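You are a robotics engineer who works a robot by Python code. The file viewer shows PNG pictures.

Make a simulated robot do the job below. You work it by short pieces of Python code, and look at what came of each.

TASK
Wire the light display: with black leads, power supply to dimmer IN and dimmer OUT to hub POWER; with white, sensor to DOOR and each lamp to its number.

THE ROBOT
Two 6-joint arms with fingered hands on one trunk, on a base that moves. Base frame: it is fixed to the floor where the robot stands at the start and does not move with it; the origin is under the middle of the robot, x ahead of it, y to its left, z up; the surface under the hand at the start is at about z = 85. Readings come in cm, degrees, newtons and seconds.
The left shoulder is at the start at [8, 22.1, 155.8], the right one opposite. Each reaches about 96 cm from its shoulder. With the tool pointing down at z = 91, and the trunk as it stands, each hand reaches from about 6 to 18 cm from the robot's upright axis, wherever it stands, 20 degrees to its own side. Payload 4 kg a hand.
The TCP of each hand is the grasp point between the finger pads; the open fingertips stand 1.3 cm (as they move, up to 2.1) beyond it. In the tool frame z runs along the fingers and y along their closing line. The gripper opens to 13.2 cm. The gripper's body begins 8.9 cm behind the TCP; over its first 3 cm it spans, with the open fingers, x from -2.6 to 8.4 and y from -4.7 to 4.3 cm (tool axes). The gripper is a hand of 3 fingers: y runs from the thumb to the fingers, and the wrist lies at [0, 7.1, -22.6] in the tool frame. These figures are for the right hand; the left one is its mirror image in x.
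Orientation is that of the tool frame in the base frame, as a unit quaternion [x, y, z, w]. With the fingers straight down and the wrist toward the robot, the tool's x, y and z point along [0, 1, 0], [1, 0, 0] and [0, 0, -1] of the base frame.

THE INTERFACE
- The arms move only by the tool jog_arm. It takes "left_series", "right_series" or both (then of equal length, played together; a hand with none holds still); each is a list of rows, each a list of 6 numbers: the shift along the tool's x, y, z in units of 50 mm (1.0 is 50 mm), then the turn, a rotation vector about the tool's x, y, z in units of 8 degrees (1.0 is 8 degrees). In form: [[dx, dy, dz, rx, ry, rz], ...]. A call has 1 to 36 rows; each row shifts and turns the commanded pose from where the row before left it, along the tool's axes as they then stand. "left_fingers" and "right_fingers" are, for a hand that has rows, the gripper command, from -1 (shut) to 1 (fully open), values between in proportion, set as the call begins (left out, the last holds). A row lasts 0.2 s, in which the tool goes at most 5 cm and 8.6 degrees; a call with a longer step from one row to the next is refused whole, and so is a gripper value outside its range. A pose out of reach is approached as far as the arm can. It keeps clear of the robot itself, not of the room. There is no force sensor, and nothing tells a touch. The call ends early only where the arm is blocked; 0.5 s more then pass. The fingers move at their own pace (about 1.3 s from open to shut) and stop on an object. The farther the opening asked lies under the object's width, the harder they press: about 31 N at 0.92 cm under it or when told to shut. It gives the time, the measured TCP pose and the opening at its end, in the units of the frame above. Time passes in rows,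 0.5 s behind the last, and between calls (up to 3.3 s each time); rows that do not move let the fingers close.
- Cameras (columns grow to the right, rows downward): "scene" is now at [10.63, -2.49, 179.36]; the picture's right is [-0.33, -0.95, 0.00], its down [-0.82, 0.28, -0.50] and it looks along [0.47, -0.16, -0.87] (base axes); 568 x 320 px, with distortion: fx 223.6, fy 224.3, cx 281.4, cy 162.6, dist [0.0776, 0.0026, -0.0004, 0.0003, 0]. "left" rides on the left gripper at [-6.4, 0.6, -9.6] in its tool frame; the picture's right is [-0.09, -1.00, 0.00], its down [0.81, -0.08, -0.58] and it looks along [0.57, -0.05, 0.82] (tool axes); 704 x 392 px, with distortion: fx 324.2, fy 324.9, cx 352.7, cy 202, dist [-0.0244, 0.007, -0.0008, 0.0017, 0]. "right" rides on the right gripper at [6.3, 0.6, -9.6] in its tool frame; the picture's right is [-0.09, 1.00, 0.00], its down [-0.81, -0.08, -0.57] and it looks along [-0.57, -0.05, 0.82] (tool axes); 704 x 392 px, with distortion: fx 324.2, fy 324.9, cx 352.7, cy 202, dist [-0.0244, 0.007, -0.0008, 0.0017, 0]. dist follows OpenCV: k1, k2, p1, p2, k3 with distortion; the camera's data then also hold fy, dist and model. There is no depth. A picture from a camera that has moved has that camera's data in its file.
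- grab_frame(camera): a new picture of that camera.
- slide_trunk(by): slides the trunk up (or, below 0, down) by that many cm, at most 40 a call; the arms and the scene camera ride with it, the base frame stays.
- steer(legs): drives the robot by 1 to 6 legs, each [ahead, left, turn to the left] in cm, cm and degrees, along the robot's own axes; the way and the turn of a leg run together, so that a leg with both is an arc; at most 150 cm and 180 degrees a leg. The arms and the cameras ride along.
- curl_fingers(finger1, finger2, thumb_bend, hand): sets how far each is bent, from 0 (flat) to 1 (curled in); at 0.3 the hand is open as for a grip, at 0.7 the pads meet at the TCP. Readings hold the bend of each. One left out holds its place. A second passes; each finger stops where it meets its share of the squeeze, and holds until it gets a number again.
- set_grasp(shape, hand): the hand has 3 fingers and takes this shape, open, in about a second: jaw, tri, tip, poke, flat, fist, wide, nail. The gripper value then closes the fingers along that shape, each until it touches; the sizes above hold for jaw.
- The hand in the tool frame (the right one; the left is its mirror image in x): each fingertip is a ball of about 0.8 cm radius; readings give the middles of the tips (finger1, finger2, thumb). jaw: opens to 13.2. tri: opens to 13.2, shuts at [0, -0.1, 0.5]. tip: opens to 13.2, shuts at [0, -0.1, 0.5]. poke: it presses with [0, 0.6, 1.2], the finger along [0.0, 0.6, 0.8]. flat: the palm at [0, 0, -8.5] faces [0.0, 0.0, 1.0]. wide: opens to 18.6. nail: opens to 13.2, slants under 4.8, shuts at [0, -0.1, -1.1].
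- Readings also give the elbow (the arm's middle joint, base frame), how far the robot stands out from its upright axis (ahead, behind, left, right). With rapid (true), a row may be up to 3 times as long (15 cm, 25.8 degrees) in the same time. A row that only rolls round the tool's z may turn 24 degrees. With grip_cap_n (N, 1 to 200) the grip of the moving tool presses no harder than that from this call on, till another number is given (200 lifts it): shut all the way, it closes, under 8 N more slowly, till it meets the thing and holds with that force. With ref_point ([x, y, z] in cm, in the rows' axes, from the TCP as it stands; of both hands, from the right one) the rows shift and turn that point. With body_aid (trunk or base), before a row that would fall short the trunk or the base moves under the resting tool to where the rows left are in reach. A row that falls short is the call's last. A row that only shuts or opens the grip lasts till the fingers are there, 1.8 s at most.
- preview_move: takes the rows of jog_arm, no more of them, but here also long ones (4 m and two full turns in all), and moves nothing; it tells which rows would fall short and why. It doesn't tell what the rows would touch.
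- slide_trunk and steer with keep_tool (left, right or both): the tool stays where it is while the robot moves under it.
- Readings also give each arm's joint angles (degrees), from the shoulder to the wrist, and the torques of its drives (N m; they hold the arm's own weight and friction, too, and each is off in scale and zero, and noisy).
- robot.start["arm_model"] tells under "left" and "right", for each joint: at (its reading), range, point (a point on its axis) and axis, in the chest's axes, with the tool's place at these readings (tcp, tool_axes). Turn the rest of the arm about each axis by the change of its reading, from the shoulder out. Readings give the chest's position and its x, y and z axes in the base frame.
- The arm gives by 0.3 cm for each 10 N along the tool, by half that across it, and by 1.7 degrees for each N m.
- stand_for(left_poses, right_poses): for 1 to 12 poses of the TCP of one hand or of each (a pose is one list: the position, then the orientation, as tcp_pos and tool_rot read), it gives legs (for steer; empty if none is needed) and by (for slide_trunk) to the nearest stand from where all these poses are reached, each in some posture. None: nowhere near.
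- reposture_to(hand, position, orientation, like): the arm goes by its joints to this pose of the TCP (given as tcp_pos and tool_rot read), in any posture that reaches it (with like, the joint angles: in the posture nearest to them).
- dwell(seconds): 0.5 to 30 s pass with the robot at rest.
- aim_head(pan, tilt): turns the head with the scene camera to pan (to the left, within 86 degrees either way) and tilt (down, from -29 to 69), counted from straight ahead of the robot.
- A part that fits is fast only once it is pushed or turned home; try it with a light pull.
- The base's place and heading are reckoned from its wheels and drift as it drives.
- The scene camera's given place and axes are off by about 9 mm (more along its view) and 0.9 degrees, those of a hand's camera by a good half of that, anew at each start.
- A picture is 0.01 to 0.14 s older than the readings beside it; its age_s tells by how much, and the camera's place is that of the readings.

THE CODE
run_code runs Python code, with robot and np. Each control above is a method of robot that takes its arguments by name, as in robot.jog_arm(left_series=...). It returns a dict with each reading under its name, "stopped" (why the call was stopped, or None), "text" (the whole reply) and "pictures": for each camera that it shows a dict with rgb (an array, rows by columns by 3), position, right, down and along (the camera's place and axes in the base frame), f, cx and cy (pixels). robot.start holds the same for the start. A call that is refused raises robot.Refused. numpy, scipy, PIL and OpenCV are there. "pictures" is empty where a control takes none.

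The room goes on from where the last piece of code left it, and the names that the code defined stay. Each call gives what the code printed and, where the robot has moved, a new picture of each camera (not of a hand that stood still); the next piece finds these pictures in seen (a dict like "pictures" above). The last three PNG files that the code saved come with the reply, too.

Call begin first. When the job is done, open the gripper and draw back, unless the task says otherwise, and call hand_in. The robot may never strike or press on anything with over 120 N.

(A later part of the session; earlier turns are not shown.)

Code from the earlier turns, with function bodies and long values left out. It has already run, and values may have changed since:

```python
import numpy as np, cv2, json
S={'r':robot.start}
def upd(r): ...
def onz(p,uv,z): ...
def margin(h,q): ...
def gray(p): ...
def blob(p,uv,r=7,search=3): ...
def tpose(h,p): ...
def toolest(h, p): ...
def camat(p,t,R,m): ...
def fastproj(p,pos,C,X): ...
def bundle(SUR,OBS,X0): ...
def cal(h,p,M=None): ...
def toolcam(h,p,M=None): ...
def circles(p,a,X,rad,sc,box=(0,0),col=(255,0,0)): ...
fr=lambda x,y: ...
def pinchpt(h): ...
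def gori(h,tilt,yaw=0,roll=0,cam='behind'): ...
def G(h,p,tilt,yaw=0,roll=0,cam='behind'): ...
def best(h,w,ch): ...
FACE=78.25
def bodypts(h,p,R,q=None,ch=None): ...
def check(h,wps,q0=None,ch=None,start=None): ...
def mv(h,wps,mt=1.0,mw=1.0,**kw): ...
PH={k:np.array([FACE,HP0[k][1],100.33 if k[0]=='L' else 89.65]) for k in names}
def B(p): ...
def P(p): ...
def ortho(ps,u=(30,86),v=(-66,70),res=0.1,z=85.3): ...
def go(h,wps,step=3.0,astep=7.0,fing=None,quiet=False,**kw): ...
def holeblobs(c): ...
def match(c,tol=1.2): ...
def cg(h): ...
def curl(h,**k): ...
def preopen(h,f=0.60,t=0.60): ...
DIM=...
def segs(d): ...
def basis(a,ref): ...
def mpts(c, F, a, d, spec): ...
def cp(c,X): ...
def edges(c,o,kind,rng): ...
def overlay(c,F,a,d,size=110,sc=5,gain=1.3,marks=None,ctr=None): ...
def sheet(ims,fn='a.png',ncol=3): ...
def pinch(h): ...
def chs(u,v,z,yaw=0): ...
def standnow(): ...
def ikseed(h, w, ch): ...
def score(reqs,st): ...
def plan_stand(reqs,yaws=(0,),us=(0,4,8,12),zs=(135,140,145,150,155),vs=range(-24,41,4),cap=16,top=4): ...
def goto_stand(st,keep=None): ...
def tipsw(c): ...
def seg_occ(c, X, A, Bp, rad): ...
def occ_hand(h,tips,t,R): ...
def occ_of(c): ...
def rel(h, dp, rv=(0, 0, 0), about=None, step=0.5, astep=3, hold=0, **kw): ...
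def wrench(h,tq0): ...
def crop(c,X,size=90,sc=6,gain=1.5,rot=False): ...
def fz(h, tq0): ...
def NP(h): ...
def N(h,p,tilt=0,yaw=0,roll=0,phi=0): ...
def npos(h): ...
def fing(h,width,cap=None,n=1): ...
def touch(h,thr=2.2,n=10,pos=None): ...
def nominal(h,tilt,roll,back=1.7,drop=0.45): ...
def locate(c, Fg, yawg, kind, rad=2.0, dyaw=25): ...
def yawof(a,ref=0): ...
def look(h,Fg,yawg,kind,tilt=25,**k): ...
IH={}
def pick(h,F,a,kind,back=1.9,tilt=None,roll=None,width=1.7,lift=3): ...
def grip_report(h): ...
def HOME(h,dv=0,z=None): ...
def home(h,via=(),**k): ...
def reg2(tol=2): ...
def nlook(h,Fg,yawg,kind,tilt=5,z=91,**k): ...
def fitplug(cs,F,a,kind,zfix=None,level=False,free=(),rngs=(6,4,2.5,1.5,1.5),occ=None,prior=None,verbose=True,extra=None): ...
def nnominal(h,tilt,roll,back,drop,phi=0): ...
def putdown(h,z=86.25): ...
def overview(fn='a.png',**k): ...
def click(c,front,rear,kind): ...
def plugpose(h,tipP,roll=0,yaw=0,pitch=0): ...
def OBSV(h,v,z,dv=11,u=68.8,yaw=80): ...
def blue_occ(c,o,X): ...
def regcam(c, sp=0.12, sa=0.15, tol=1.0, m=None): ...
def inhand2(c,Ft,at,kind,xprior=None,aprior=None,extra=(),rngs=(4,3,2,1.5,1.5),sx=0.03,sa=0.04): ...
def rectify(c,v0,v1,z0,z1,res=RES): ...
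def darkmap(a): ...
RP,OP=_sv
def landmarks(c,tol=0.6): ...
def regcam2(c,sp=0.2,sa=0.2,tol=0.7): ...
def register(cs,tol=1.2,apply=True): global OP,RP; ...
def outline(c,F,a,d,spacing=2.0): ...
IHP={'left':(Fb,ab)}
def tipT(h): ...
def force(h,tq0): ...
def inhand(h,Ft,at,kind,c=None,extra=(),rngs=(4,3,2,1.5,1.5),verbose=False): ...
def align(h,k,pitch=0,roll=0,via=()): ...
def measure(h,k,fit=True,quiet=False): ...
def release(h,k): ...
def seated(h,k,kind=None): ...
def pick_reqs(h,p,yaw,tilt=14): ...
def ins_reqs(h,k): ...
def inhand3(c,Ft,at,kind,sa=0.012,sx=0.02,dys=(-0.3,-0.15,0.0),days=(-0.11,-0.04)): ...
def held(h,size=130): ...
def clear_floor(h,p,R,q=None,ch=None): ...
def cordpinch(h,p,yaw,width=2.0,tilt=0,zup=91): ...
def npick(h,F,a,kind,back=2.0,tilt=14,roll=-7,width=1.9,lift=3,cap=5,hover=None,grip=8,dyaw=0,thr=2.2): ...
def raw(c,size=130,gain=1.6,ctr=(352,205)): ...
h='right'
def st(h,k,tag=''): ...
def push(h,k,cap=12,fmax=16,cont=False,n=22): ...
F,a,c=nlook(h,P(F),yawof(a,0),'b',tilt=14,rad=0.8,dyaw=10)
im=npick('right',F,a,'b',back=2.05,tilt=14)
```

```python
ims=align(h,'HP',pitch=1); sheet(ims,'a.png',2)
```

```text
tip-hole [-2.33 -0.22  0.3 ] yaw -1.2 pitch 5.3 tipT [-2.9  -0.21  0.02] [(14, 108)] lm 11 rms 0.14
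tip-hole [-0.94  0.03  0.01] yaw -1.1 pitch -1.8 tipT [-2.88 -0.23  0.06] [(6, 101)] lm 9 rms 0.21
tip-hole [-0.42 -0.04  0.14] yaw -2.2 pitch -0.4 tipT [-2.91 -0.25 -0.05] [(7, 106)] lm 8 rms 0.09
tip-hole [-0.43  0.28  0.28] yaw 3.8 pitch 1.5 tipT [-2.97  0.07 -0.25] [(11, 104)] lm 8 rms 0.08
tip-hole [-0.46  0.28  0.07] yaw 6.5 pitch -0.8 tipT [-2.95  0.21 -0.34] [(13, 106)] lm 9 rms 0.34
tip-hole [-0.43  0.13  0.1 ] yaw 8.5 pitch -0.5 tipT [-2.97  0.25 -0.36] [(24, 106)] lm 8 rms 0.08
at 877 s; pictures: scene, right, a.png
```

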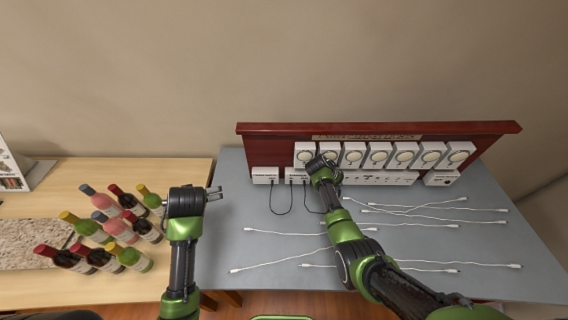

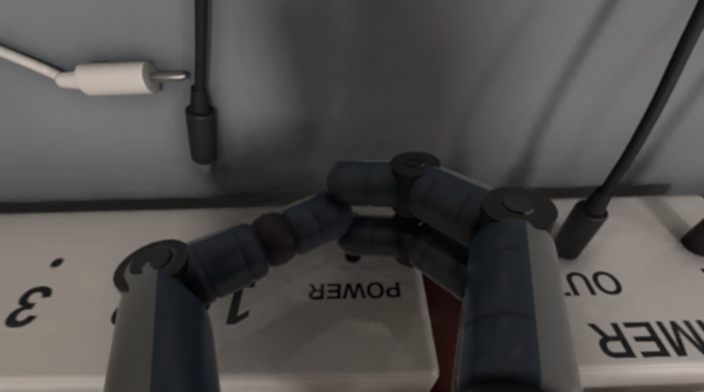

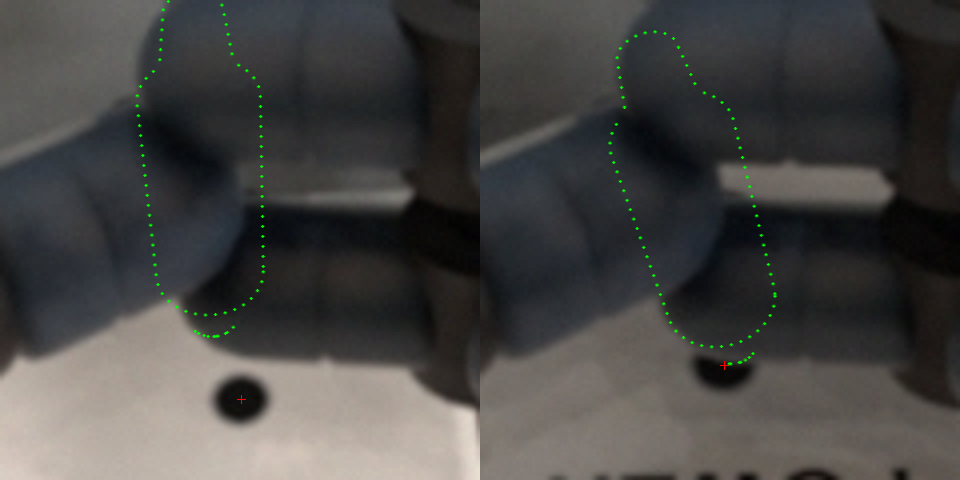

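```python
c=cg(h); F=onz(c,(203,155),85.68)[0]; Rr=onz(c,(200,108),85.68)[0]; print(P(F),yawof(F-Rr))
rel(h,(-2,0,0.5),step=1)
F,a,c=nlook(h,P(F),yawof(F-Rr),'b',tilt=14,rad=1.0,dyaw=15)
sheet([overlay(c,F,a,DIM['b'],size=100,sc=5,gain=1.7)],'a.png',1)
```

```text
[75.51  8.32 85.68] -17.122558433139773
Traceback (most recent call last):
  File "code151", line 3, in <module>
    F,a,c=nlook(h,P(F),yawof(F-Rr),'b',tilt=14,rad=1.0,dyaw=15)
          ~~~~~^^^^^^^^^^^^^^^^^^^^^^^^^^^^^^^^^^^^^^^^^^^^^^^^
  File "code51", line 7, in nlook
    mv(h,[(w[0]+[0,0,4],w[1]),w] if np.linalg.norm(pose(h)[0][:2]-w[0][:2])>6 else [w],fing=-1+2.3/6.6,quiet=True,grip_cap_n=30); c=cg(h); F,a=locate(c,Fg,yawg,kind,**k)
    ~~^^^^^^^^^^^^^^^^^^^^^^^^^^^^^^^^^^^^^^^^^^^^^^^^^^^^^^^^^^^^^^^^^^^^^^^^^^^^^^^^^^^^^^^^^^^^^^^^^^^^^^^^^^^^^^^^^^^^^^^^^^
  File "code24", line 32, in mv
    if c['margin']<1 or c['err']>0.1 or c['jump']>35 or c['table']<mt or c['wall']<mw: raise RuntimeError('path check failed %s'%c)
                                                                                       ^^^^^^^^^^^^^^^^^^^^^^^^^^^^^^^^^^^^^^^^^^^^
RuntimeError: path check failed {'margin': 17.9, 'jump': 4.3, 'err': 0.0, 'minq6': 89, 'table': 5.02, 'wall': 0.06, 'q': array([ -5.3,  24.8,   0. ,  61.9, -41.6, -91.8, -62. ])}
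at 878 s; pictures: scene, right
```

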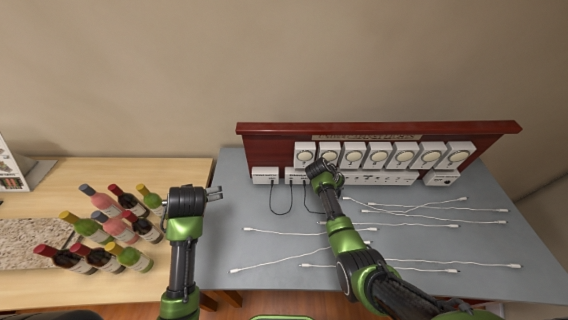

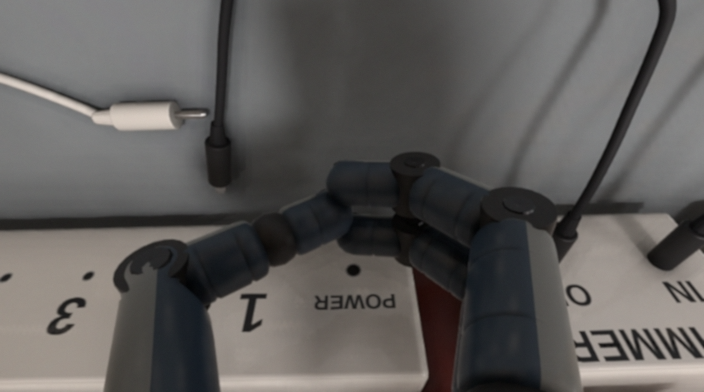

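```python
c=cg(h); F,a=click(c,(220,177),(218,140),'b')
g=P(F-a*1.85)
for dy in (5,10,14): print(dy,check(h,[N(h,(g[0]-1,g[1],91),13,yawof(a,0)+dy,-10),N(h,(g[0],g[1],88.3),13,yawof(a,0)+dy,-10),N(h,(g[0],g[1],86),13,yawof(a,0)+dy,-10)]))
```

```text
fit inliers [(66, 93)] bias [-0.18] 
located [75.48  8.42 85.68] yaw -16.1 score 0.24
5 {'margin': 27.9, 'jump': 8.4, 'err': 0.0, 'minq6': 78, 'table': 0.11, 'wall': 1.19, 'q': array([ -0.9,  23.9,   0. ,  56.4, -32.6, -78.3, -66.2])}
10 {'margin': 30.5, 'jump': 8.3, 'err': 0.0, 'minq6': 76, 'table': 0.11, 'wall': 1.55, 'q': array([ -0.5,  23.2,   0. ,  57.6, -32.4, -75.7, -71. ])}
14 {'margin': 31.7, 'jump': 8.2, 'err': 0.0, 'minq6': 74, 'table': 0.11, 'wall': 1.81, 'q': array([ -0.1,  22.7,   0. ,  58.4, -32. , -73.7, -75. ])}
at 878 s; pictures: none, as the robot has not moved
```

```python
mv(h,[N(h,(g[0]-1,g[1],91),13,yawof(a,0)+4,-10)],fing=-1+1.9/6.6,grip_cap_n=30,quiet=True)
im=npick('right',F,a,'b',back=1.85,tilt=13,roll=-10,dyaw=4,thr=6.5,cap=6,lift=1.6)
upd(robot.dwell(seconds=3)); im2=held(h)
sheet([raw(S['pre']),raw(S['closed']),im,im2],'a.png',4)
```

```text
touch 4 [73.68  8.94 86.3 ] 6.7
pre [-1.6  -0.25 -0.31] closed [-1.62 -0.18 -0.35] [-0.97 -0.07  0.22] [(45, 106)] z 86.13 [[1.28, 1.17, -1.05], [-1.22, 1.11, -1.05], [0.04, -1.08, -1.44]]
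lifted [-1.61 -0.24 -0.24] [-0.97 -0.11  0.21] [(46, 107)] [[1.23, 1.13, -1.07], [-1.29, 1.04, -1.09], [-0.02, -1.14, -1.31]]
held [-1.62 -0.24 -0.26] [-0.97 -0.11  0.21] [(46, 107)] tips [[1.23, 1.13, -1.07], [-1.29, 1.04, -1.09], [-0.08, -1.09, -1.4]]
at 891 s; pictures: scene, right, a.png
```

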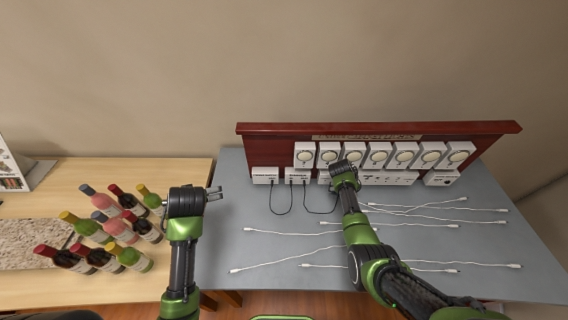

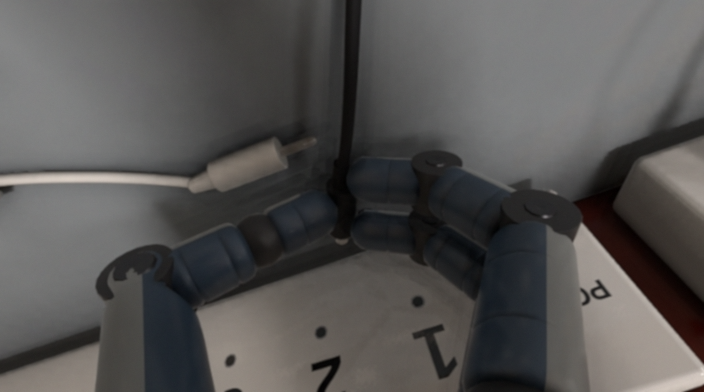

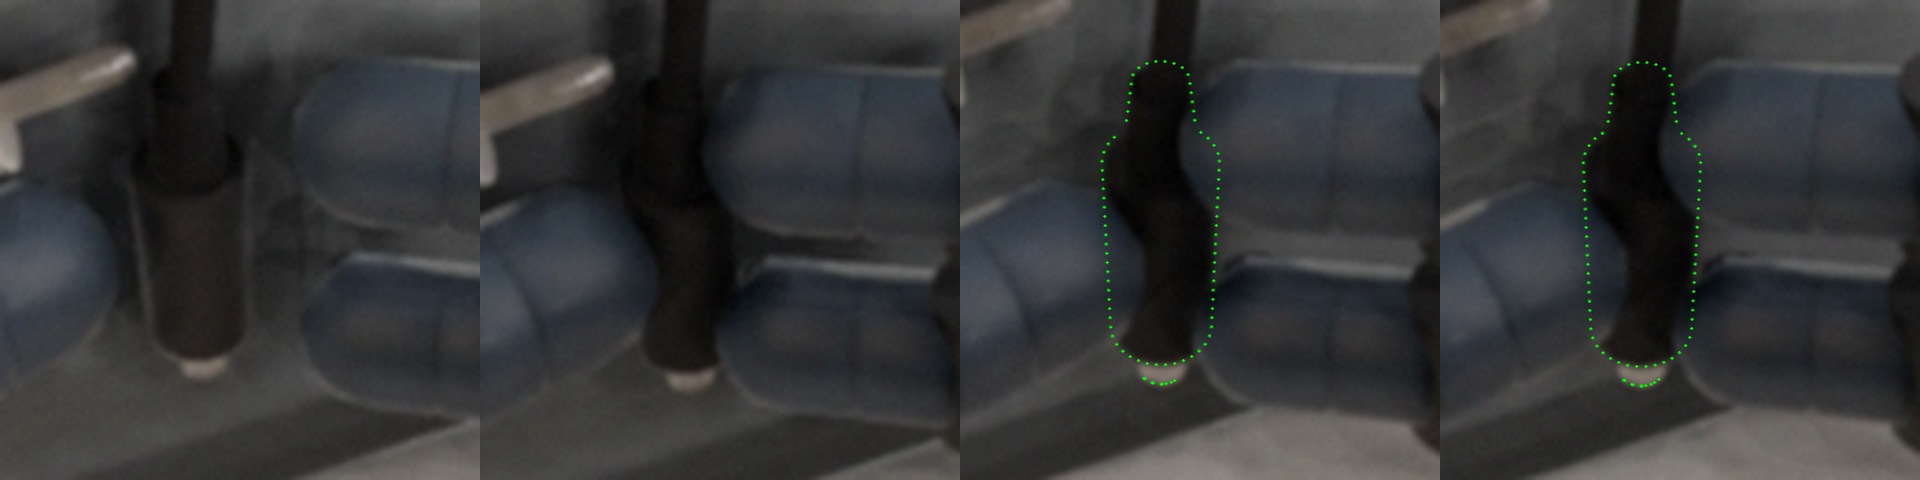

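```python
def holding(h):
    t=np.array(S['r'][h+'_fingertips']); return (t[0,1]+t[1,1])/2-t[2,1]>1.5
def align(h,k,pitch=0,roll=0,via=(),yaw=0):
    w=list(via)+[plugpose(h,PH[k]+[-4.5,0,0.6],roll,yaw,pitch),plugpose(h,PH[k]+[-2.2,0,0],roll,yaw,pitch)]
    mv(h,w,step=1.0,astep=3,mw=0.3,quiet=True); ims=[]
    if not holding(h): raise RuntimeError('plug lost')
    e,ax,im,c,ih=measure(h,k); IH[h]=ih+(IH[h][2],); ims.append(im)
    if len(c['m'])<1: raise RuntimeError('no landmarks')
    for i,tgt in enumerate((-0.9,-0.45,-0.45,-0.45,-0.45)):
        ey=np.degrees(np.arctan2(ax[1],ax[0]))-yaw; ep=np.degrees(np.arcsin(ax[2]))-pitch
        rv=(0,np.clip(ep,-4,4),np.clip(-ey,-4,4)) if i==0 and max(abs(ey),abs(ep))>1 else (0,0,0)
        gain=1 if i<2 else 0.8
        rel(h,((tgt-e[0])*gain,-e[1]*gain,-e[2]*gain),rv,about=tipT(h),step=0.4)
        if not holding(h): raise RuntimeError('plug lost')
        e,ax,im,c,ih=measure(h,k); IH[h]=ih+(IH[h][2],)
        if i>=1 and max(abs(e[1]),abs(e[2]))<0.05: break
    ims.append(im); S['e']=e; return ims
ims=align(h,'HP',pitch=2,via=[plugpose(h,[73.5,10,89.3],-6,-6,2)]); sheet(ims,'a.png',2)
```

```text
tip-hole [-2.14 -0.05  0.06] yaw 0.1 pitch -1.0 tipT [-2.51 -0.35  0.02] [(35, 100)] lm 10 rms 0.15
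tip-hole [-0.91 -0.01  0.08] yaw 0.2 pitch 6.4 tipT [-2.54 -0.35 -0.09] [(45, 110)] lm 8 rms 0.12
tip-hole [-0.54  0.05 -0.1 ] yaw 0.4 pitch 6.0 tipT [-2.53 -0.34 -0.08] [(46, 110)] lm 7 rms 0.18
tip-hole [-0.44  0.06  0.  ] yaw 0.4 pitch 5.8 tipT [-2.53 -0.34 -0.07] [(46, 107)] lm 6 rms 0.10
tip-hole [-0.42  0.06 -0.01] yaw 0.4 pitch 5.9 tipT [-2.53 -0.34 -0.07] [(46, 107)] lm 6 rms 0.11
tip-hole [-0.42 -0.11  0.03] yaw 0.4 pitch 6.1 tipT [-2.54 -0.34 -0.08] [(46, 108)] lm 6 rms 0.12
at 897 s; pictures: scene, right, a.png
```

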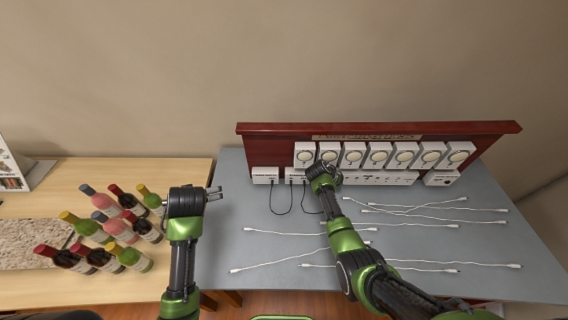

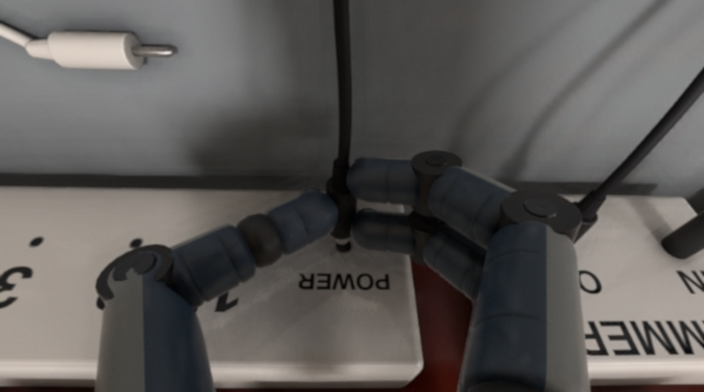

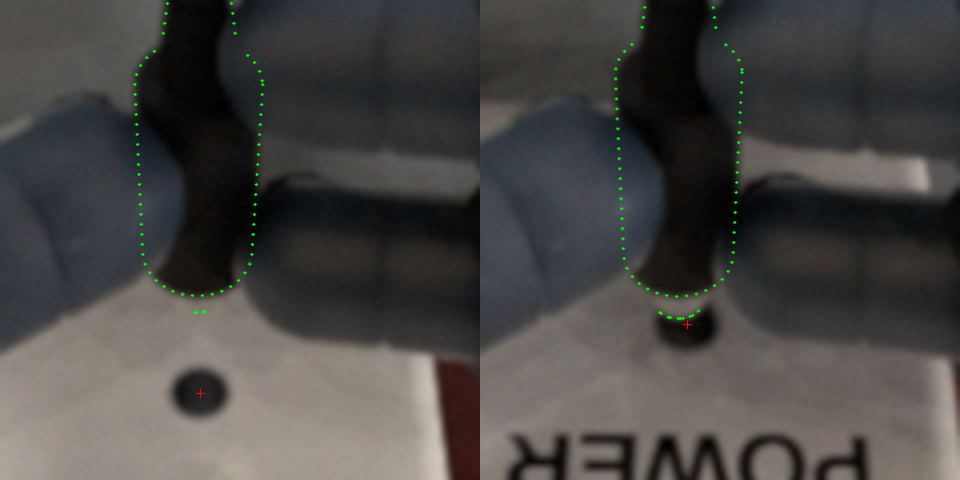

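```python
def trim(h,k,tgt=-0.4,n=4,tol=0.05):
    e=S['e']
    for i in range(n):
        e,ax,im,c,ih=measure(h,k); IH[h]=ih+(IH[h][2],); S['e']=e
        if max(abs(e[1]),abs(e[2]))<tol: break
        rel(h,((tgt-e[0])*0.7,-e[1]*0.7,-e[2]*0.7),about=tipT(h),step=0.4)
    else:
        e,ax,im,c,ih=measure(h,k); S['e']=e
    return im
rel(h,(-0.2,0.08,0),(0,3,0),about=tipT(h)); trim(h,'HP')
ok,ims=push(h,'HP'); sheet(ims[-4:],'a.png',4)
```

```text
tip-hole [-0.62  0.01  0.04] yaw 0.5 pitch 2.7 tipT [-2.54 -0.33 -0.08] [(47, 110)] lm 7 rms 0.27
e [-0.39  0.04  0.07] depth -0.31 F [0. 0. 0.] slip 0.04 pitch 3.1 [(46, 110)] lm 7 up 0.00
e [-0.16 -0.01  0.09] depth -0.06 F [-0.2 -0.  -0. ] slip 0.12 pitch 6.3 [(53, 115)] lm 8 up 0.00
e [ 0.05 -0.    0.04] depth 0.10 F [-2.4 -0.7 -0.2] slip 0.14 pitch 6.4 [(58, 116)] lm 8 up 0.00
e [ 0.17 -0.01 -0.04] depth 0.12 F [-5.9 -0.6 -0.4] slip 0.11 pitch 5.8 [(59, 115)] lm 7 up 0.00
e [ 0.35 -0.   -0.14] depth 0.19 F [-6.  -0.7 -0.1] slip 0.10 pitch 8.6 [(65, 120)] lm 7 up 0.08
e [ 0.71 -0.19  0.03] depth 0.74 F [-4.1 -0.1 -0.2] slip 0.13 pitch 2.9 [(21, 110)] lm 7 up 0.16
e [ 0.98 -0.    0.29] depth 1.31 F [-3.2  0.1 -0. ] slip 0.12 pitch 2.3 [(11, 109)] lm 7 up 0.16
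e [ 0.95 -0.46  0.64] depth 1.68 F [-9.2  2.5  1.1] slip 0.76 pitch 1.4 [(2, 108)] lm 7 up 0.16
NOT HOME
at 904 s; pictures: scene, right, a.png
```

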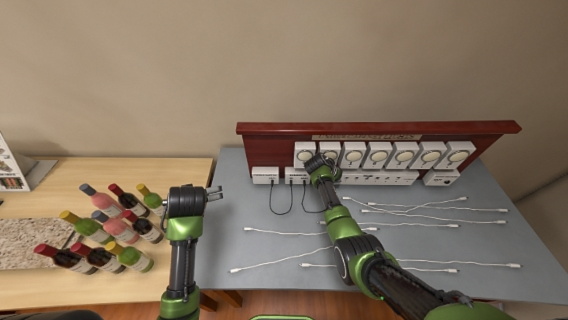

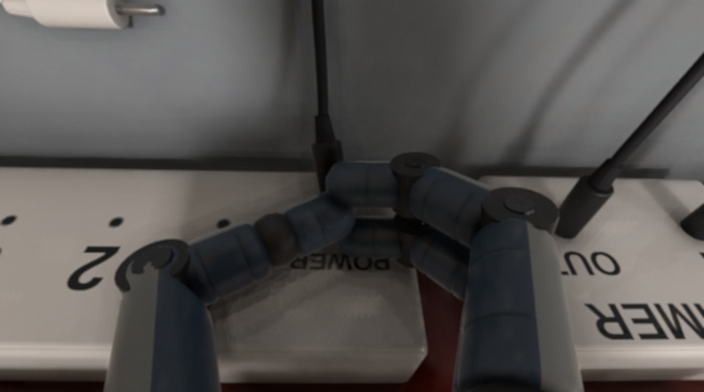

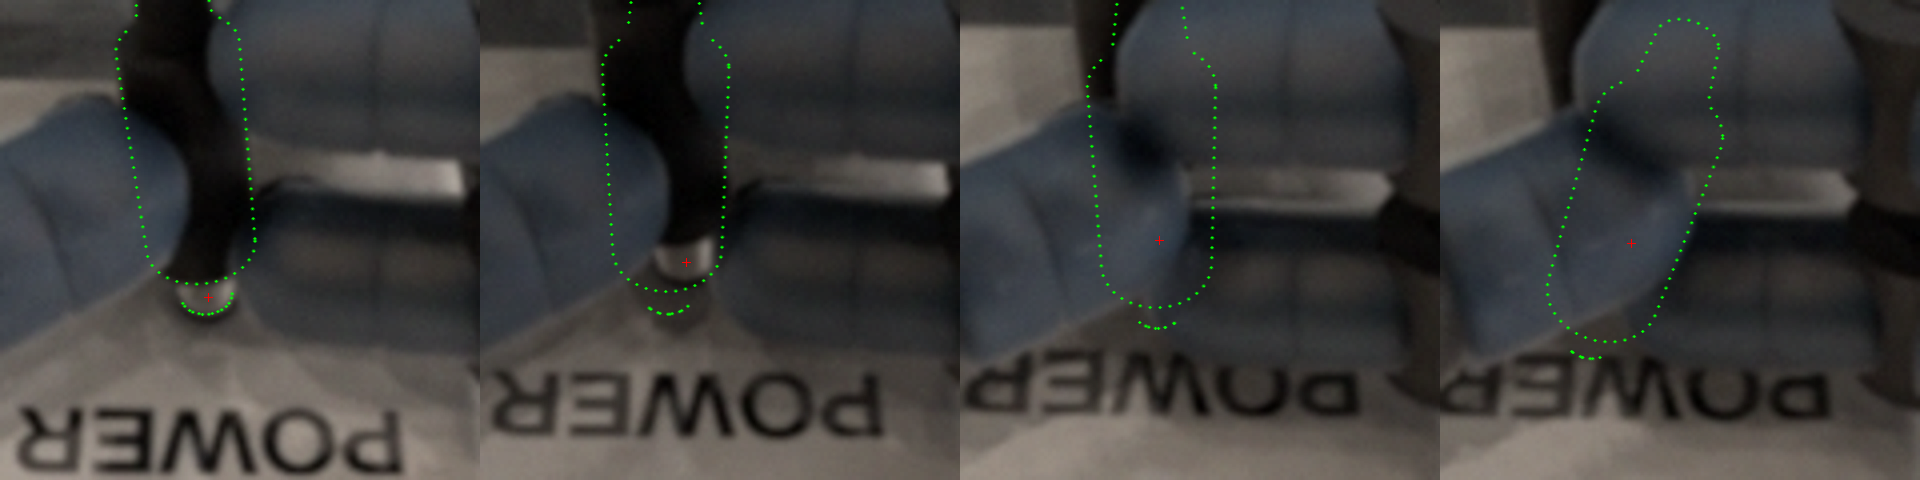

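```python
rel(h,(-0.6,0,0.8),step=0.4); fing(h,2.2,cap=30); rel(h,(-1.5,0,1.5),step=0.7)
c=regcam2(cg(h)); 
best=None
for dep in (0.2,0.4,0.6):
  for pt in (3,8,13):
    a0=RP@np.array([np.cos(np.radians(pt)),0,np.sin(np.radians(pt))]); F0=B(PH['HP'])-a0*(0.94-dep)
    F_,a_,_=fitplug([c],F0,a0,'b',occ=lambda c,o,X: blue_occ(c,o,X),rngs=(4,3,2,1.5),verbose=False,prior=lambda F,a: (P(F)+(a@RP)*((FACE-P(F)[0])/(a@RP)[0])-PH['HP'])[1:]*30)
    print(dep,pt,P(F_)-PH['HP'],a_@RP,S['fit'])
sheet([overlay(c,F_,a_,DIM['b'],size=100,sc=5,gain=1.7)],'a.png',1)
```

```text
0.2 3 [-1.05 -0.04  0.37] [ 0.94  0.04 -0.33] [(8, 64)]
0.2 8 [-0.98 -0.03  0.32] [ 0.95  0.03 -0.31] [(8, 69)]
0.2 13 [-0.69  0.07 -0.09] [ 0.99 -0.11  0.13] [(17, 104)]
0.4 3 [-1.06 -0.04  0.38] [ 0.94  0.04 -0.33] [(8, 65)]
0.4 8 [-1.02 -0.02  0.35] [ 0.95  0.02 -0.32] [(7, 66)]
0.4 13 [-1.05 -0.04  0.37] [ 0.94  0.04 -0.33] [(8, 64)]
0.6 3 [-1.06 -0.03  0.38] [ 0.94  0.03 -0.34] [(8, 65)]
0.6 8 [-1.09 -0.05  0.39] [ 0.94  0.05 -0.34] [(9, 65)]
0.6 13 [-1.05 -0.04  0.37] [ 0.94  0.04 -0.33] [(8, 64)]
at 908 s; pictures: scene, right, a.png
```

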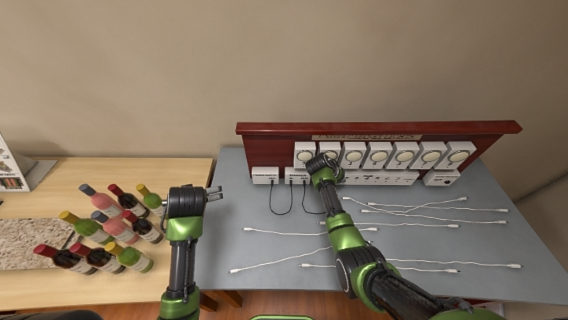

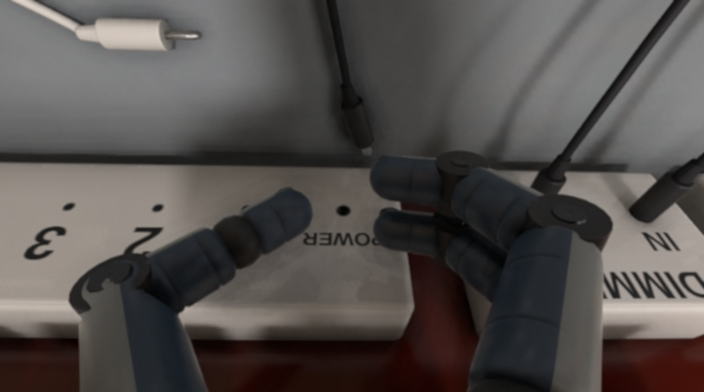

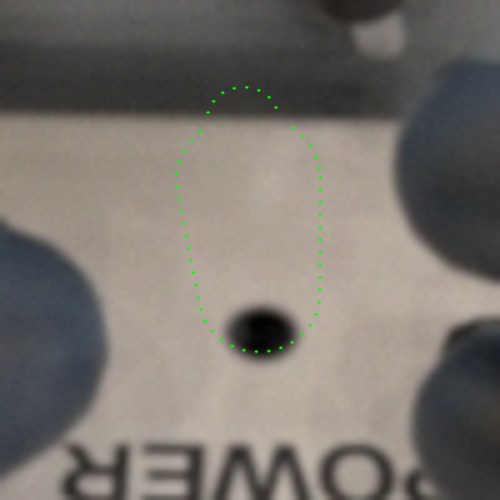

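```python
def NP(h): return np.array([0,-0.04,-1.12 if S['r'][h+'_shape']=='nail' else 0.46])
c=cg(h); F,a=click(c,(363,140),(352,103),'b')
rel(h,(-4,0,2.0),step=1.5)
upd(robot.set_grasp(shape='jaw',hand=h)); r=fing(h,2.0,cap=30); print(r['right_fingertips'],npos(h))
g=P(F-a*1.9); yw=yawof(a,0)
print(check(h,[N(h,(g[0]-0.5,g[1],91),13,yw,-7),N(h,(g[0],g[1],86.1),13,yw,-7)]))
```

```text
fit inliers [(67, 93)] bias [-0.19] 
located [77.07 16.36 85.68] yaw 18.0 score 0.22
[[1.22, 1.78, 0.45], [-1.3, 1.81, 0.49], [0.04, -1.94, 0.38]] [71.25 15.16 92.73]
{'margin': 33.0, 'jump': 6.1, 'err': 0.0, 'minq6': 69, 'table': 0.14, 'wall': -0.53, 'q': array([ -6.6,  22.7,   0. ,  61. , -32.5, -68.6, -88. ])}
at 912 s; pictures: scene, right
```

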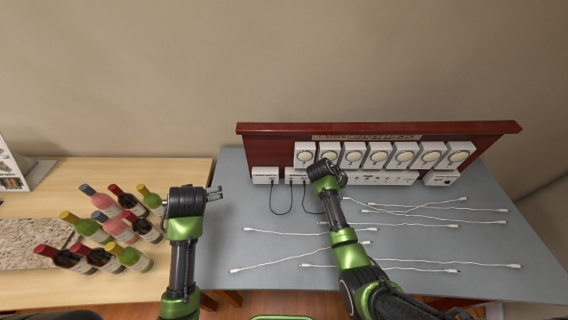

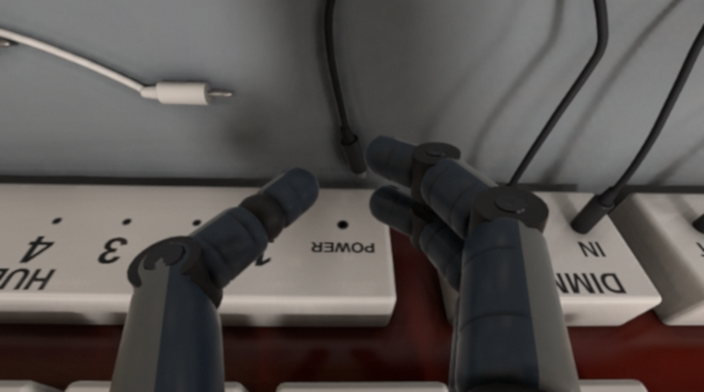

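```python
for dy in (-8,-12,-16): print(dy,check(h,[N(h,(g[0]-0.5,g[1],91),13,yw+dy,-6),N(h,(g[0],g[1],86.1),13,yw+dy,-6)]))
mv(h,[N(h,(g[0]-0.5,g[1],91),13,yw-12,-6)],mw=0.3,quiet=True)
im=npick('right',F,a,'b',back=1.95,tilt=13,roll=-6,dyaw=-12,width=2.2,thr=3,cap=5,lift=1.6)
sheet([raw(S['pre'],ctr=(352,190)),raw(S['closed'],ctr=(352,190)),im],'a.png',3)
```

```text
-8 {'margin': 30.7, 'jump': 6.5, 'err': 0.0, 'minq6': 73, 'table': 0.17, 'wall': 0.04, 'q': array([ -7.9,  23.8,   0. ,  59.3, -35.3, -73.2, -79.3])}
-12 {'margin': 29.5, 'jump': 6.9, 'err': 0.0, 'minq6': 75, 'table': 0.17, 'wall': 0.31, 'q': array([ -8.3,  24.4,   0. ,  58.2, -35.8, -75.4, -75.4])}
-16 {'margin': 28.3, 'jump': 7.5, 'err': 0.0, 'minq6': 78, 'table': 0.17, 'wall': 0.58, 'q': array([ -8.7,  25.2,   0. ,  57. , -36.2, -77.6, -71.6])}
Traceback (most recent call last):
  File "code160", line 3, in <module>
    im=npick('right',F,a,'b',back=1.95,tilt=13,roll=-6,dyaw=-12,width=2.2,thr=3,cap=5,lift=1.6)
  File "code138", line 3, in npick
    mv(h,[N(h,(g[0],g[1],88.3),tilt,yaw,roll)],mt=0,fing=-1+width/6.6,quiet=True,mw=0.3,grip_cap_n=30)
    ~~^^^^^^^^^^^^^^^^^^^^^^^^^^^^^^^^^^^^^^^^^^^^^^^^^^^^^^^^^^^^^^^^^^^^^^^^^^^^^^^^^^^^^^^^^^^^^^^^
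  File "code24", line 32, in mv
    if c['margin']<1 or c['err']>0.1 or c['jump']>35 or c['table']<mt or c['wall']<mw: raise RuntimeError('path check failed %s'%c)
                                                                                       ^^^^^^^^^^^^^^^^^^^^^^^^^^^^^^^^^^^^^^^^^^^^
RuntimeError: path check failed {'margin': 33.4, 'jump': 4.9, 'err': 0.0, 'minq6': 79, 'table': 2.37, 'wall': 0.12, 'q': array([ -8.3,  23.4,   0. ,  63.5, -35.3, -78.9, -78. ])}
at 913 s; pictures: scene, right
```

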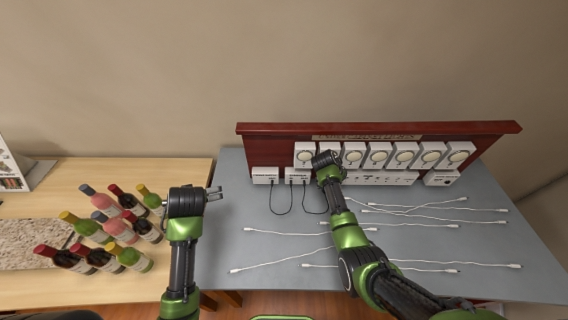

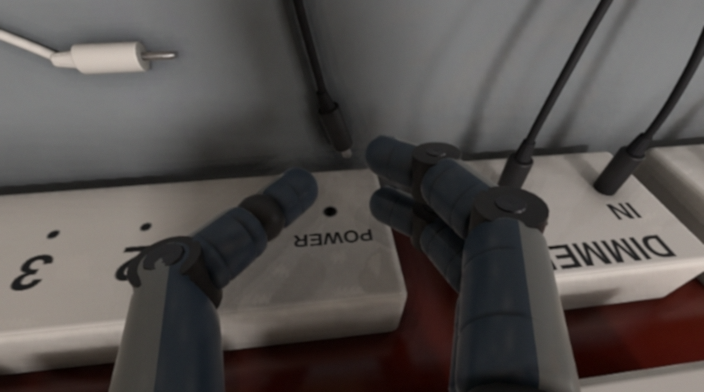

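```python
im=npick('right',F,a,'b',back=1.95,tilt=14.5,roll=-6,dyaw=-13,width=2.2,thr=3,cap=5,lift=1.6)
sheet([raw(S['pre'],ctr=(352,190)),raw(S['closed'],ctr=(352,190)),im],'a.png',3)
```

```text
touch 2 [75.06 15.84 86.25] 3.2
pre [-1.74  0.15  1.58] closed [-1.77  0.26  1.67] [-0.96  0.1   0.26] [(19, 99)] z 86.31 [[1.19, 0.97, 0.49], [-1.21, 1.09, 0.51], [-0.02, -0.96, 0.42]]
lifted [-1.79 -0.2   1.62] [-0.96 -0.11  0.26] [(8, 96)] [[1.17, 0.33, 0.44], [-1.17, 0.32, 0.4], [-0.04, -0.41, 0.23]]
at 921 s; pictures: scene, right, a.png
```

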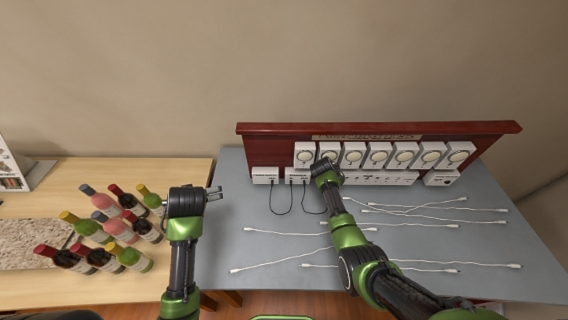

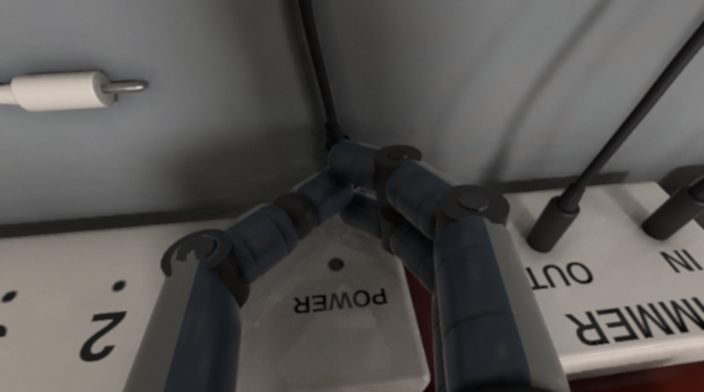

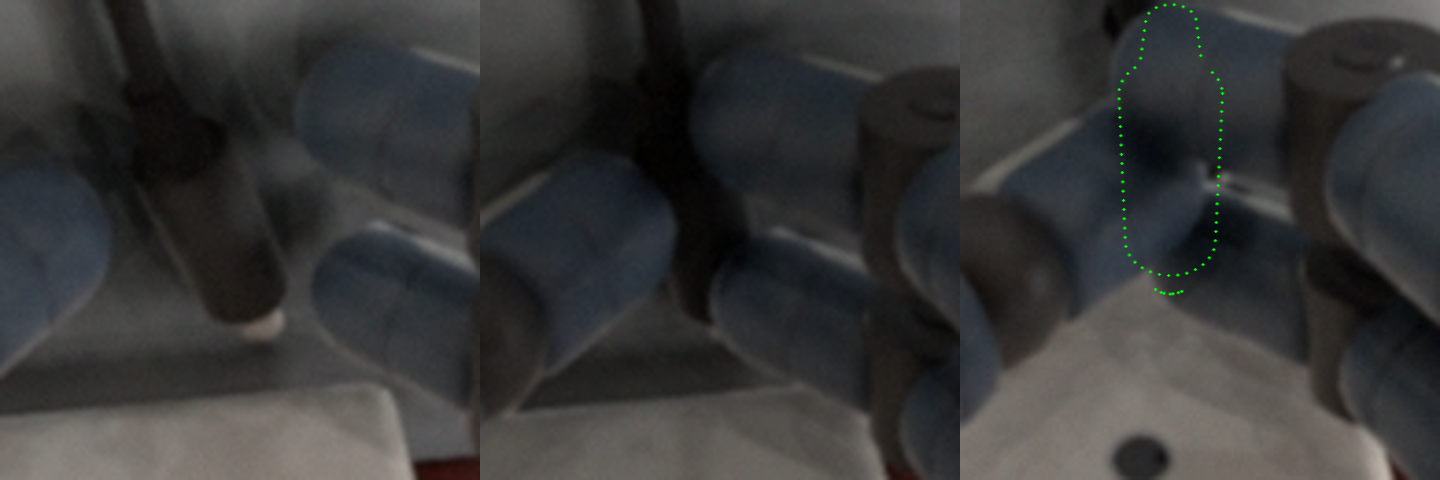

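```python
fing(h,2.2,cap=30); rel(h,(-3,0,3.5),step=1.0)
upd(robot.set_grasp(shape='nail',hand=h)); fing(h,2.2,cap=30)
c=cg(h); F,a=locate(c,(77,16.3),12,'b',rad=1.2,dyaw=20)
sheet([overlay(c,F,a,DIM['b'],size=100,sc=5,gain=1.7)],'a.png',1)
```

```text
fit inliers [(43, 71)] bias [-0.26] 
located [77.09 16.39 85.68] yaw 14.0 score 0.22
at 926 s; pictures: scene, right, a.png
```

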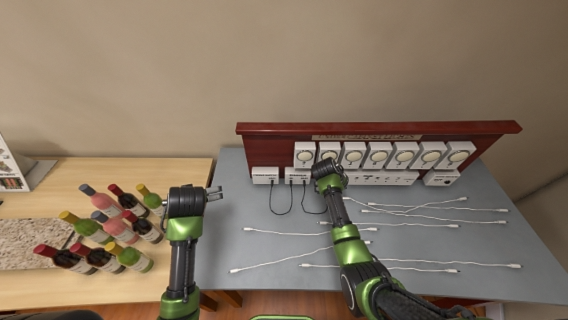

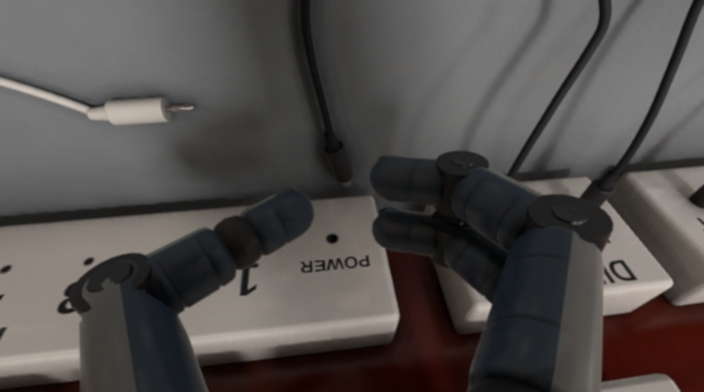

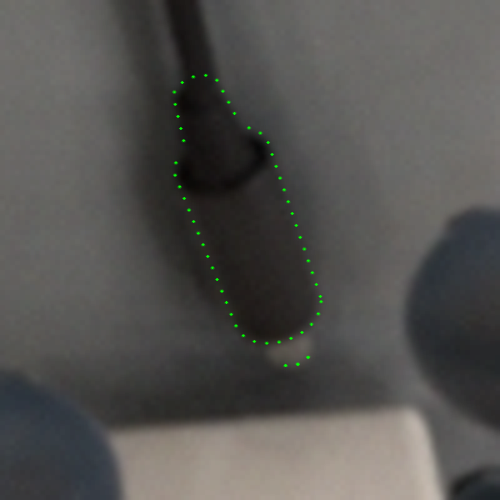

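```python
g=P(F-a*1.9); yw=yawof(a,0)
for dy in (-8,-12): print(dy,check(h,[N(h,(g[0]-0.5,g[1],91),14,yw+dy,-6),N(h,(g[0],g[1],88.3),14,yw+dy,-6),N(h,(g[0],g[1],86.1),14,yw+dy,-6)]))
mv(h,[N(h,(g[0]-0.5,g[1],91),14,yw-10,-6)],mw=0.3,quiet=True)
im=npick('right',F,a,'b',back=1.95,tilt=14,roll=-6,dyaw=-10,width=2.0,thr=3,cap=5,lift=1.2)
sheet([raw(S['pre']),raw(S['closed']),im],'a.png',3)
```

```text
-8 {'margin': 31.6, 'jump': 7.4, 'err': 0.0, 'minq6': 72, 'table': 0.17, 'wall': 0.46, 'q': array([ -8.7,  25.4,   0. ,  53.6, -36.7, -72.1, -72.1])}
-12 {'margin': 30.3, 'jump': 7.6, 'err': 0.0, 'minq6': 74, 'table': 0.17, 'wall': 0.65, 'q': array([ -9.1,  26.2,   0. ,  52.3, -37. , -74.2, -68.2])}
touch 3 [75.21 15.96 86.17] 3.7
pre [-1.6   0.23 -0.23] closed [-1.64 -0.04 -0.27] [-0.97 -0.    0.25] [(30, 102)] z 86.13 [[1.24, 1.0, -1.1], [-1.2, 1.07, -1.1], [0.01, -1.06, -1.31]]
lifted [-1.62 -0.18 -0.19] [-0.97 -0.07  0.25] [(29, 103)] [[1.23, 0.99, -1.16], [-1.22, 1.15, -1.1], [-0.06, -1.04, -1.2]]
at 935 s; pictures: scene, right, a.png
```

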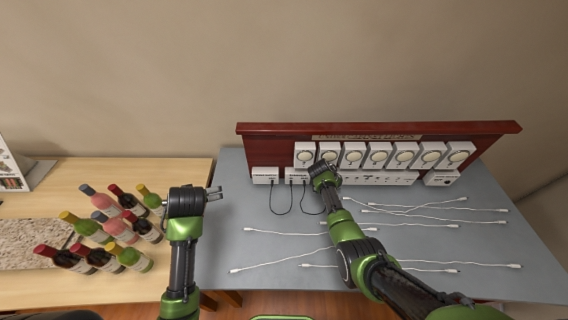

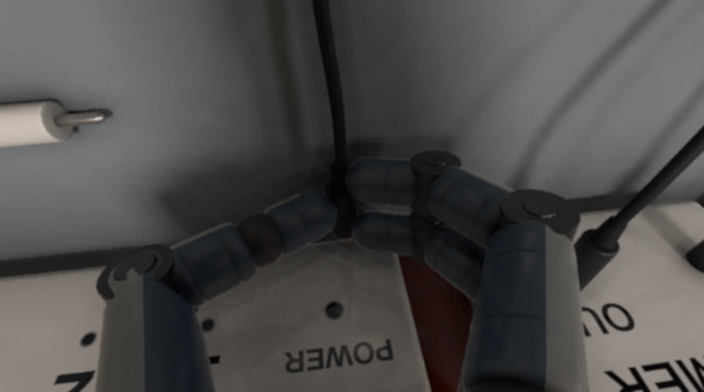

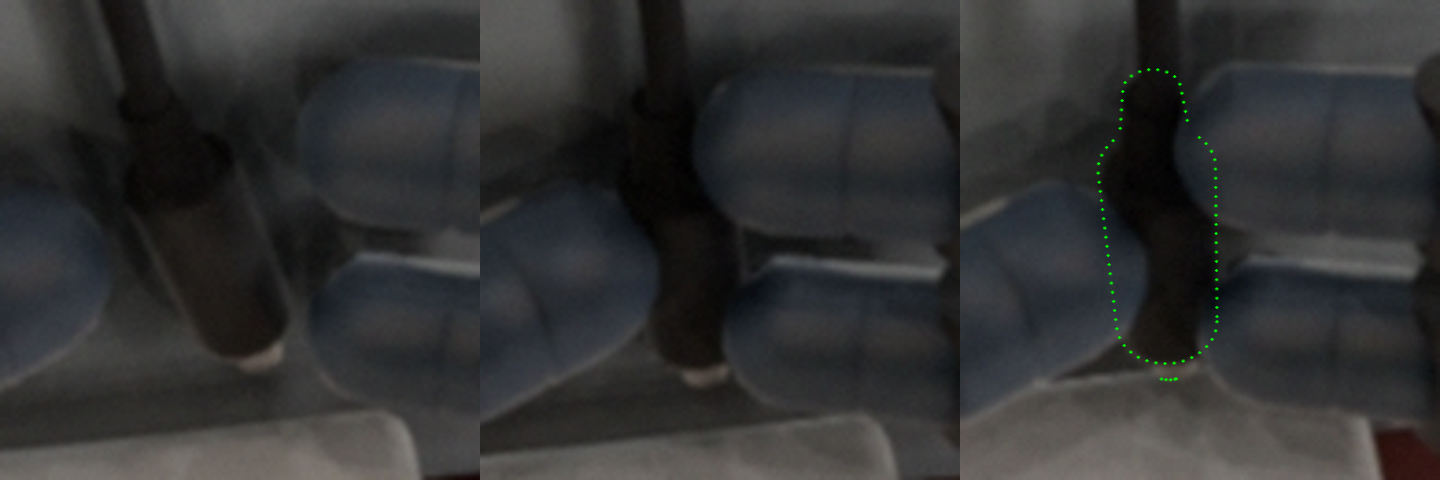

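```python
rel(h,(-1.8,0,0),step=0.5)
def align(h,k,pitch=0,roll=0,via=(),yaw=0,far=(-4.5,0,0.6)):
    w=list(via)+([plugpose(h,PH[k]+far,roll,yaw,pitch)] if far is not None else [])+[plugpose(h,PH[k]+[-1.8,0,0],roll,yaw,pitch)]
    mv(h,w,step=0.8,astep=3,mw=0.2,quiet=True); ims=[]
    if not holding(h): raise RuntimeError('plug lost')
    e,ax,im,c,ih=measure(h,k); IH[h]=ih+(IH[h][2],); ims.append(im)
    if len(c['m'])<1: raise RuntimeError('no landmarks')
    for i,tgt in enumerate((-0.9,-0.45,-0.45,-0.45,-0.45)):
        ey=np.degrees(np.arctan2(ax[1],ax[0]))-yaw; ep=np.degrees(np.arcsin(ax[2]))-pitch
        rv=(0,np.clip(ep,-3,3)*0.5,np.clip(-ey,-4,4)) if i==1 and max(abs(ey),abs(ep))>1.5 else (0,0,0)
        gain=1 if i<2 else 0.7
        rel(h,((tgt-e[0])*gain,-e[1]*gain,-e[2]*gain),rv,about=tipT(h),step=0.4)
        if not holding(h): raise RuntimeError('plug lost')
        e,ax,im,c,ih=measure(h,k); IH[h]=ih+(IH[h][2],)
        if i>=1 and max(abs(e[1]),abs(e[2]))<0.05: break
    ims.append(im); S['e']=e; return ims
ims=align(h,'HP',pitch=0.5,far=(-2.5,0,-0.5)); sheet(ims,'a.png',2)
```

```text
tip-hole [-1.84 -0.01  0.04] yaw 0.2 pitch -3.4 tipT [-2.51 -0.24  0.15] [(33, 89)] lm 10 rms 0.17
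tip-hole [-0.88  0.06  0.05] yaw 0.4 pitch -3.9 tipT [-2.5  -0.24  0.15] [(34, 89)] lm 7 rms 0.24
tip-hole [-0.54  0.08 -0.13] yaw 0.0 pitch -1.9 tipT [-2.51 -0.23  0.14] [(34, 89)] lm 7 rms 0.11
tip-hole [-0.41 -0.08  0.  ] yaw -0.1 pitch -2.2 tipT [-2.5  -0.24  0.15] [(31, 89)] lm 8 rms 0.12
tip-hole [-0.42  0.02 -0.06] yaw -0.0 pitch -1.9 tipT [-2.51 -0.23  0.14] [(32, 89)] lm 8 rms 0.14
tip-hole [-0.41 -0.04  0.05] yaw -0.0 pitch -2.1 tipT [-2.51 -0.24  0.15] [(32, 89)] lm 8 rms 0.13
at 941 s; pictures: scene, right, a.png
```

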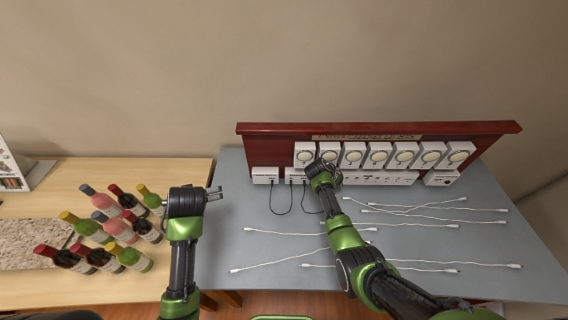

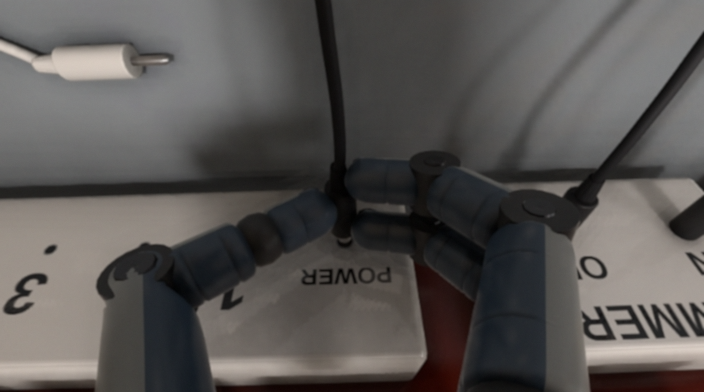

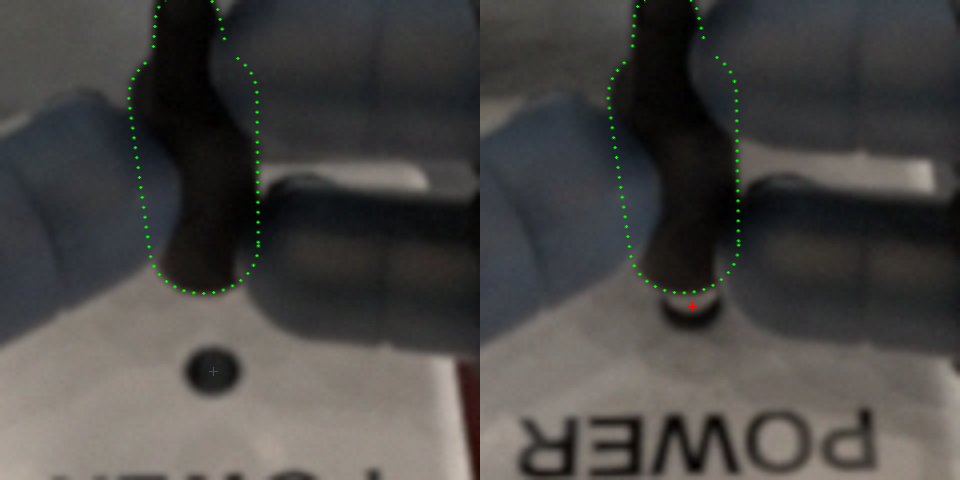

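```python
def measure(h,k,fit=True,quiet=False,sa=0.012):
    c=regcam2(cg(h)); Ft,at,kind=IH[h]
    if fit: Ft,at,Fw,aw=inhand2(c,Ft,at,kind,xprior=IHP[h][0],aprior=IHP[h][1],rngs=(3,2,1.5),sx=0.015,sa=sa)
    tip=P(c['t']+c['R']@(Ft+at*DIM[kind]['pl'])); ax=(c['R']@at)@RP; e=tip-PH[k]
    if not quiet: print('tip-hole',e,'yaw %.1f pitch %.1f'%(np.degrees(np.arctan2(ax[1],ax[0])),np.degrees(np.arcsin(ax[2]))),'tipT',Ft+at*DIM[kind]['pl'],at,S['fit'],'lm',len(c['m']),'rms %.2f'%c['rms'])
    im=overlay(c,c['t']+c['R']@Ft,c['R']@at,DIM[kind],size=120,sc=4,gain=1.7 if kind=='b' else 1.3,ctr=(352,225),marks=cp(c,B(PH[k])))
    return e,ax,im,c,(Ft,at)
a0=np.array([-0.97,-0.07,0.225]); a0/=np.linalg.norm(a0)
IH[h]=(np.array([-1.62,-0.18,-0.19]),a0,'b'); IHP[h]=IH[h][:2]
e,ax,im,c,ih=measure(h,'HP')
sheet([im,raw(c,size=60,ctr=(345,235),gain=2)],'a.png',2)
```

```text
tip-hole [-0.41 -0.04  0.17] yaw -0.0 pitch 3.1 tipT [-2.54 -0.23  0.04] [-0.97 -0.06  0.23] [(40, 104)] lm 8 rms 0.13
at 941 s; pictures: a.png
```

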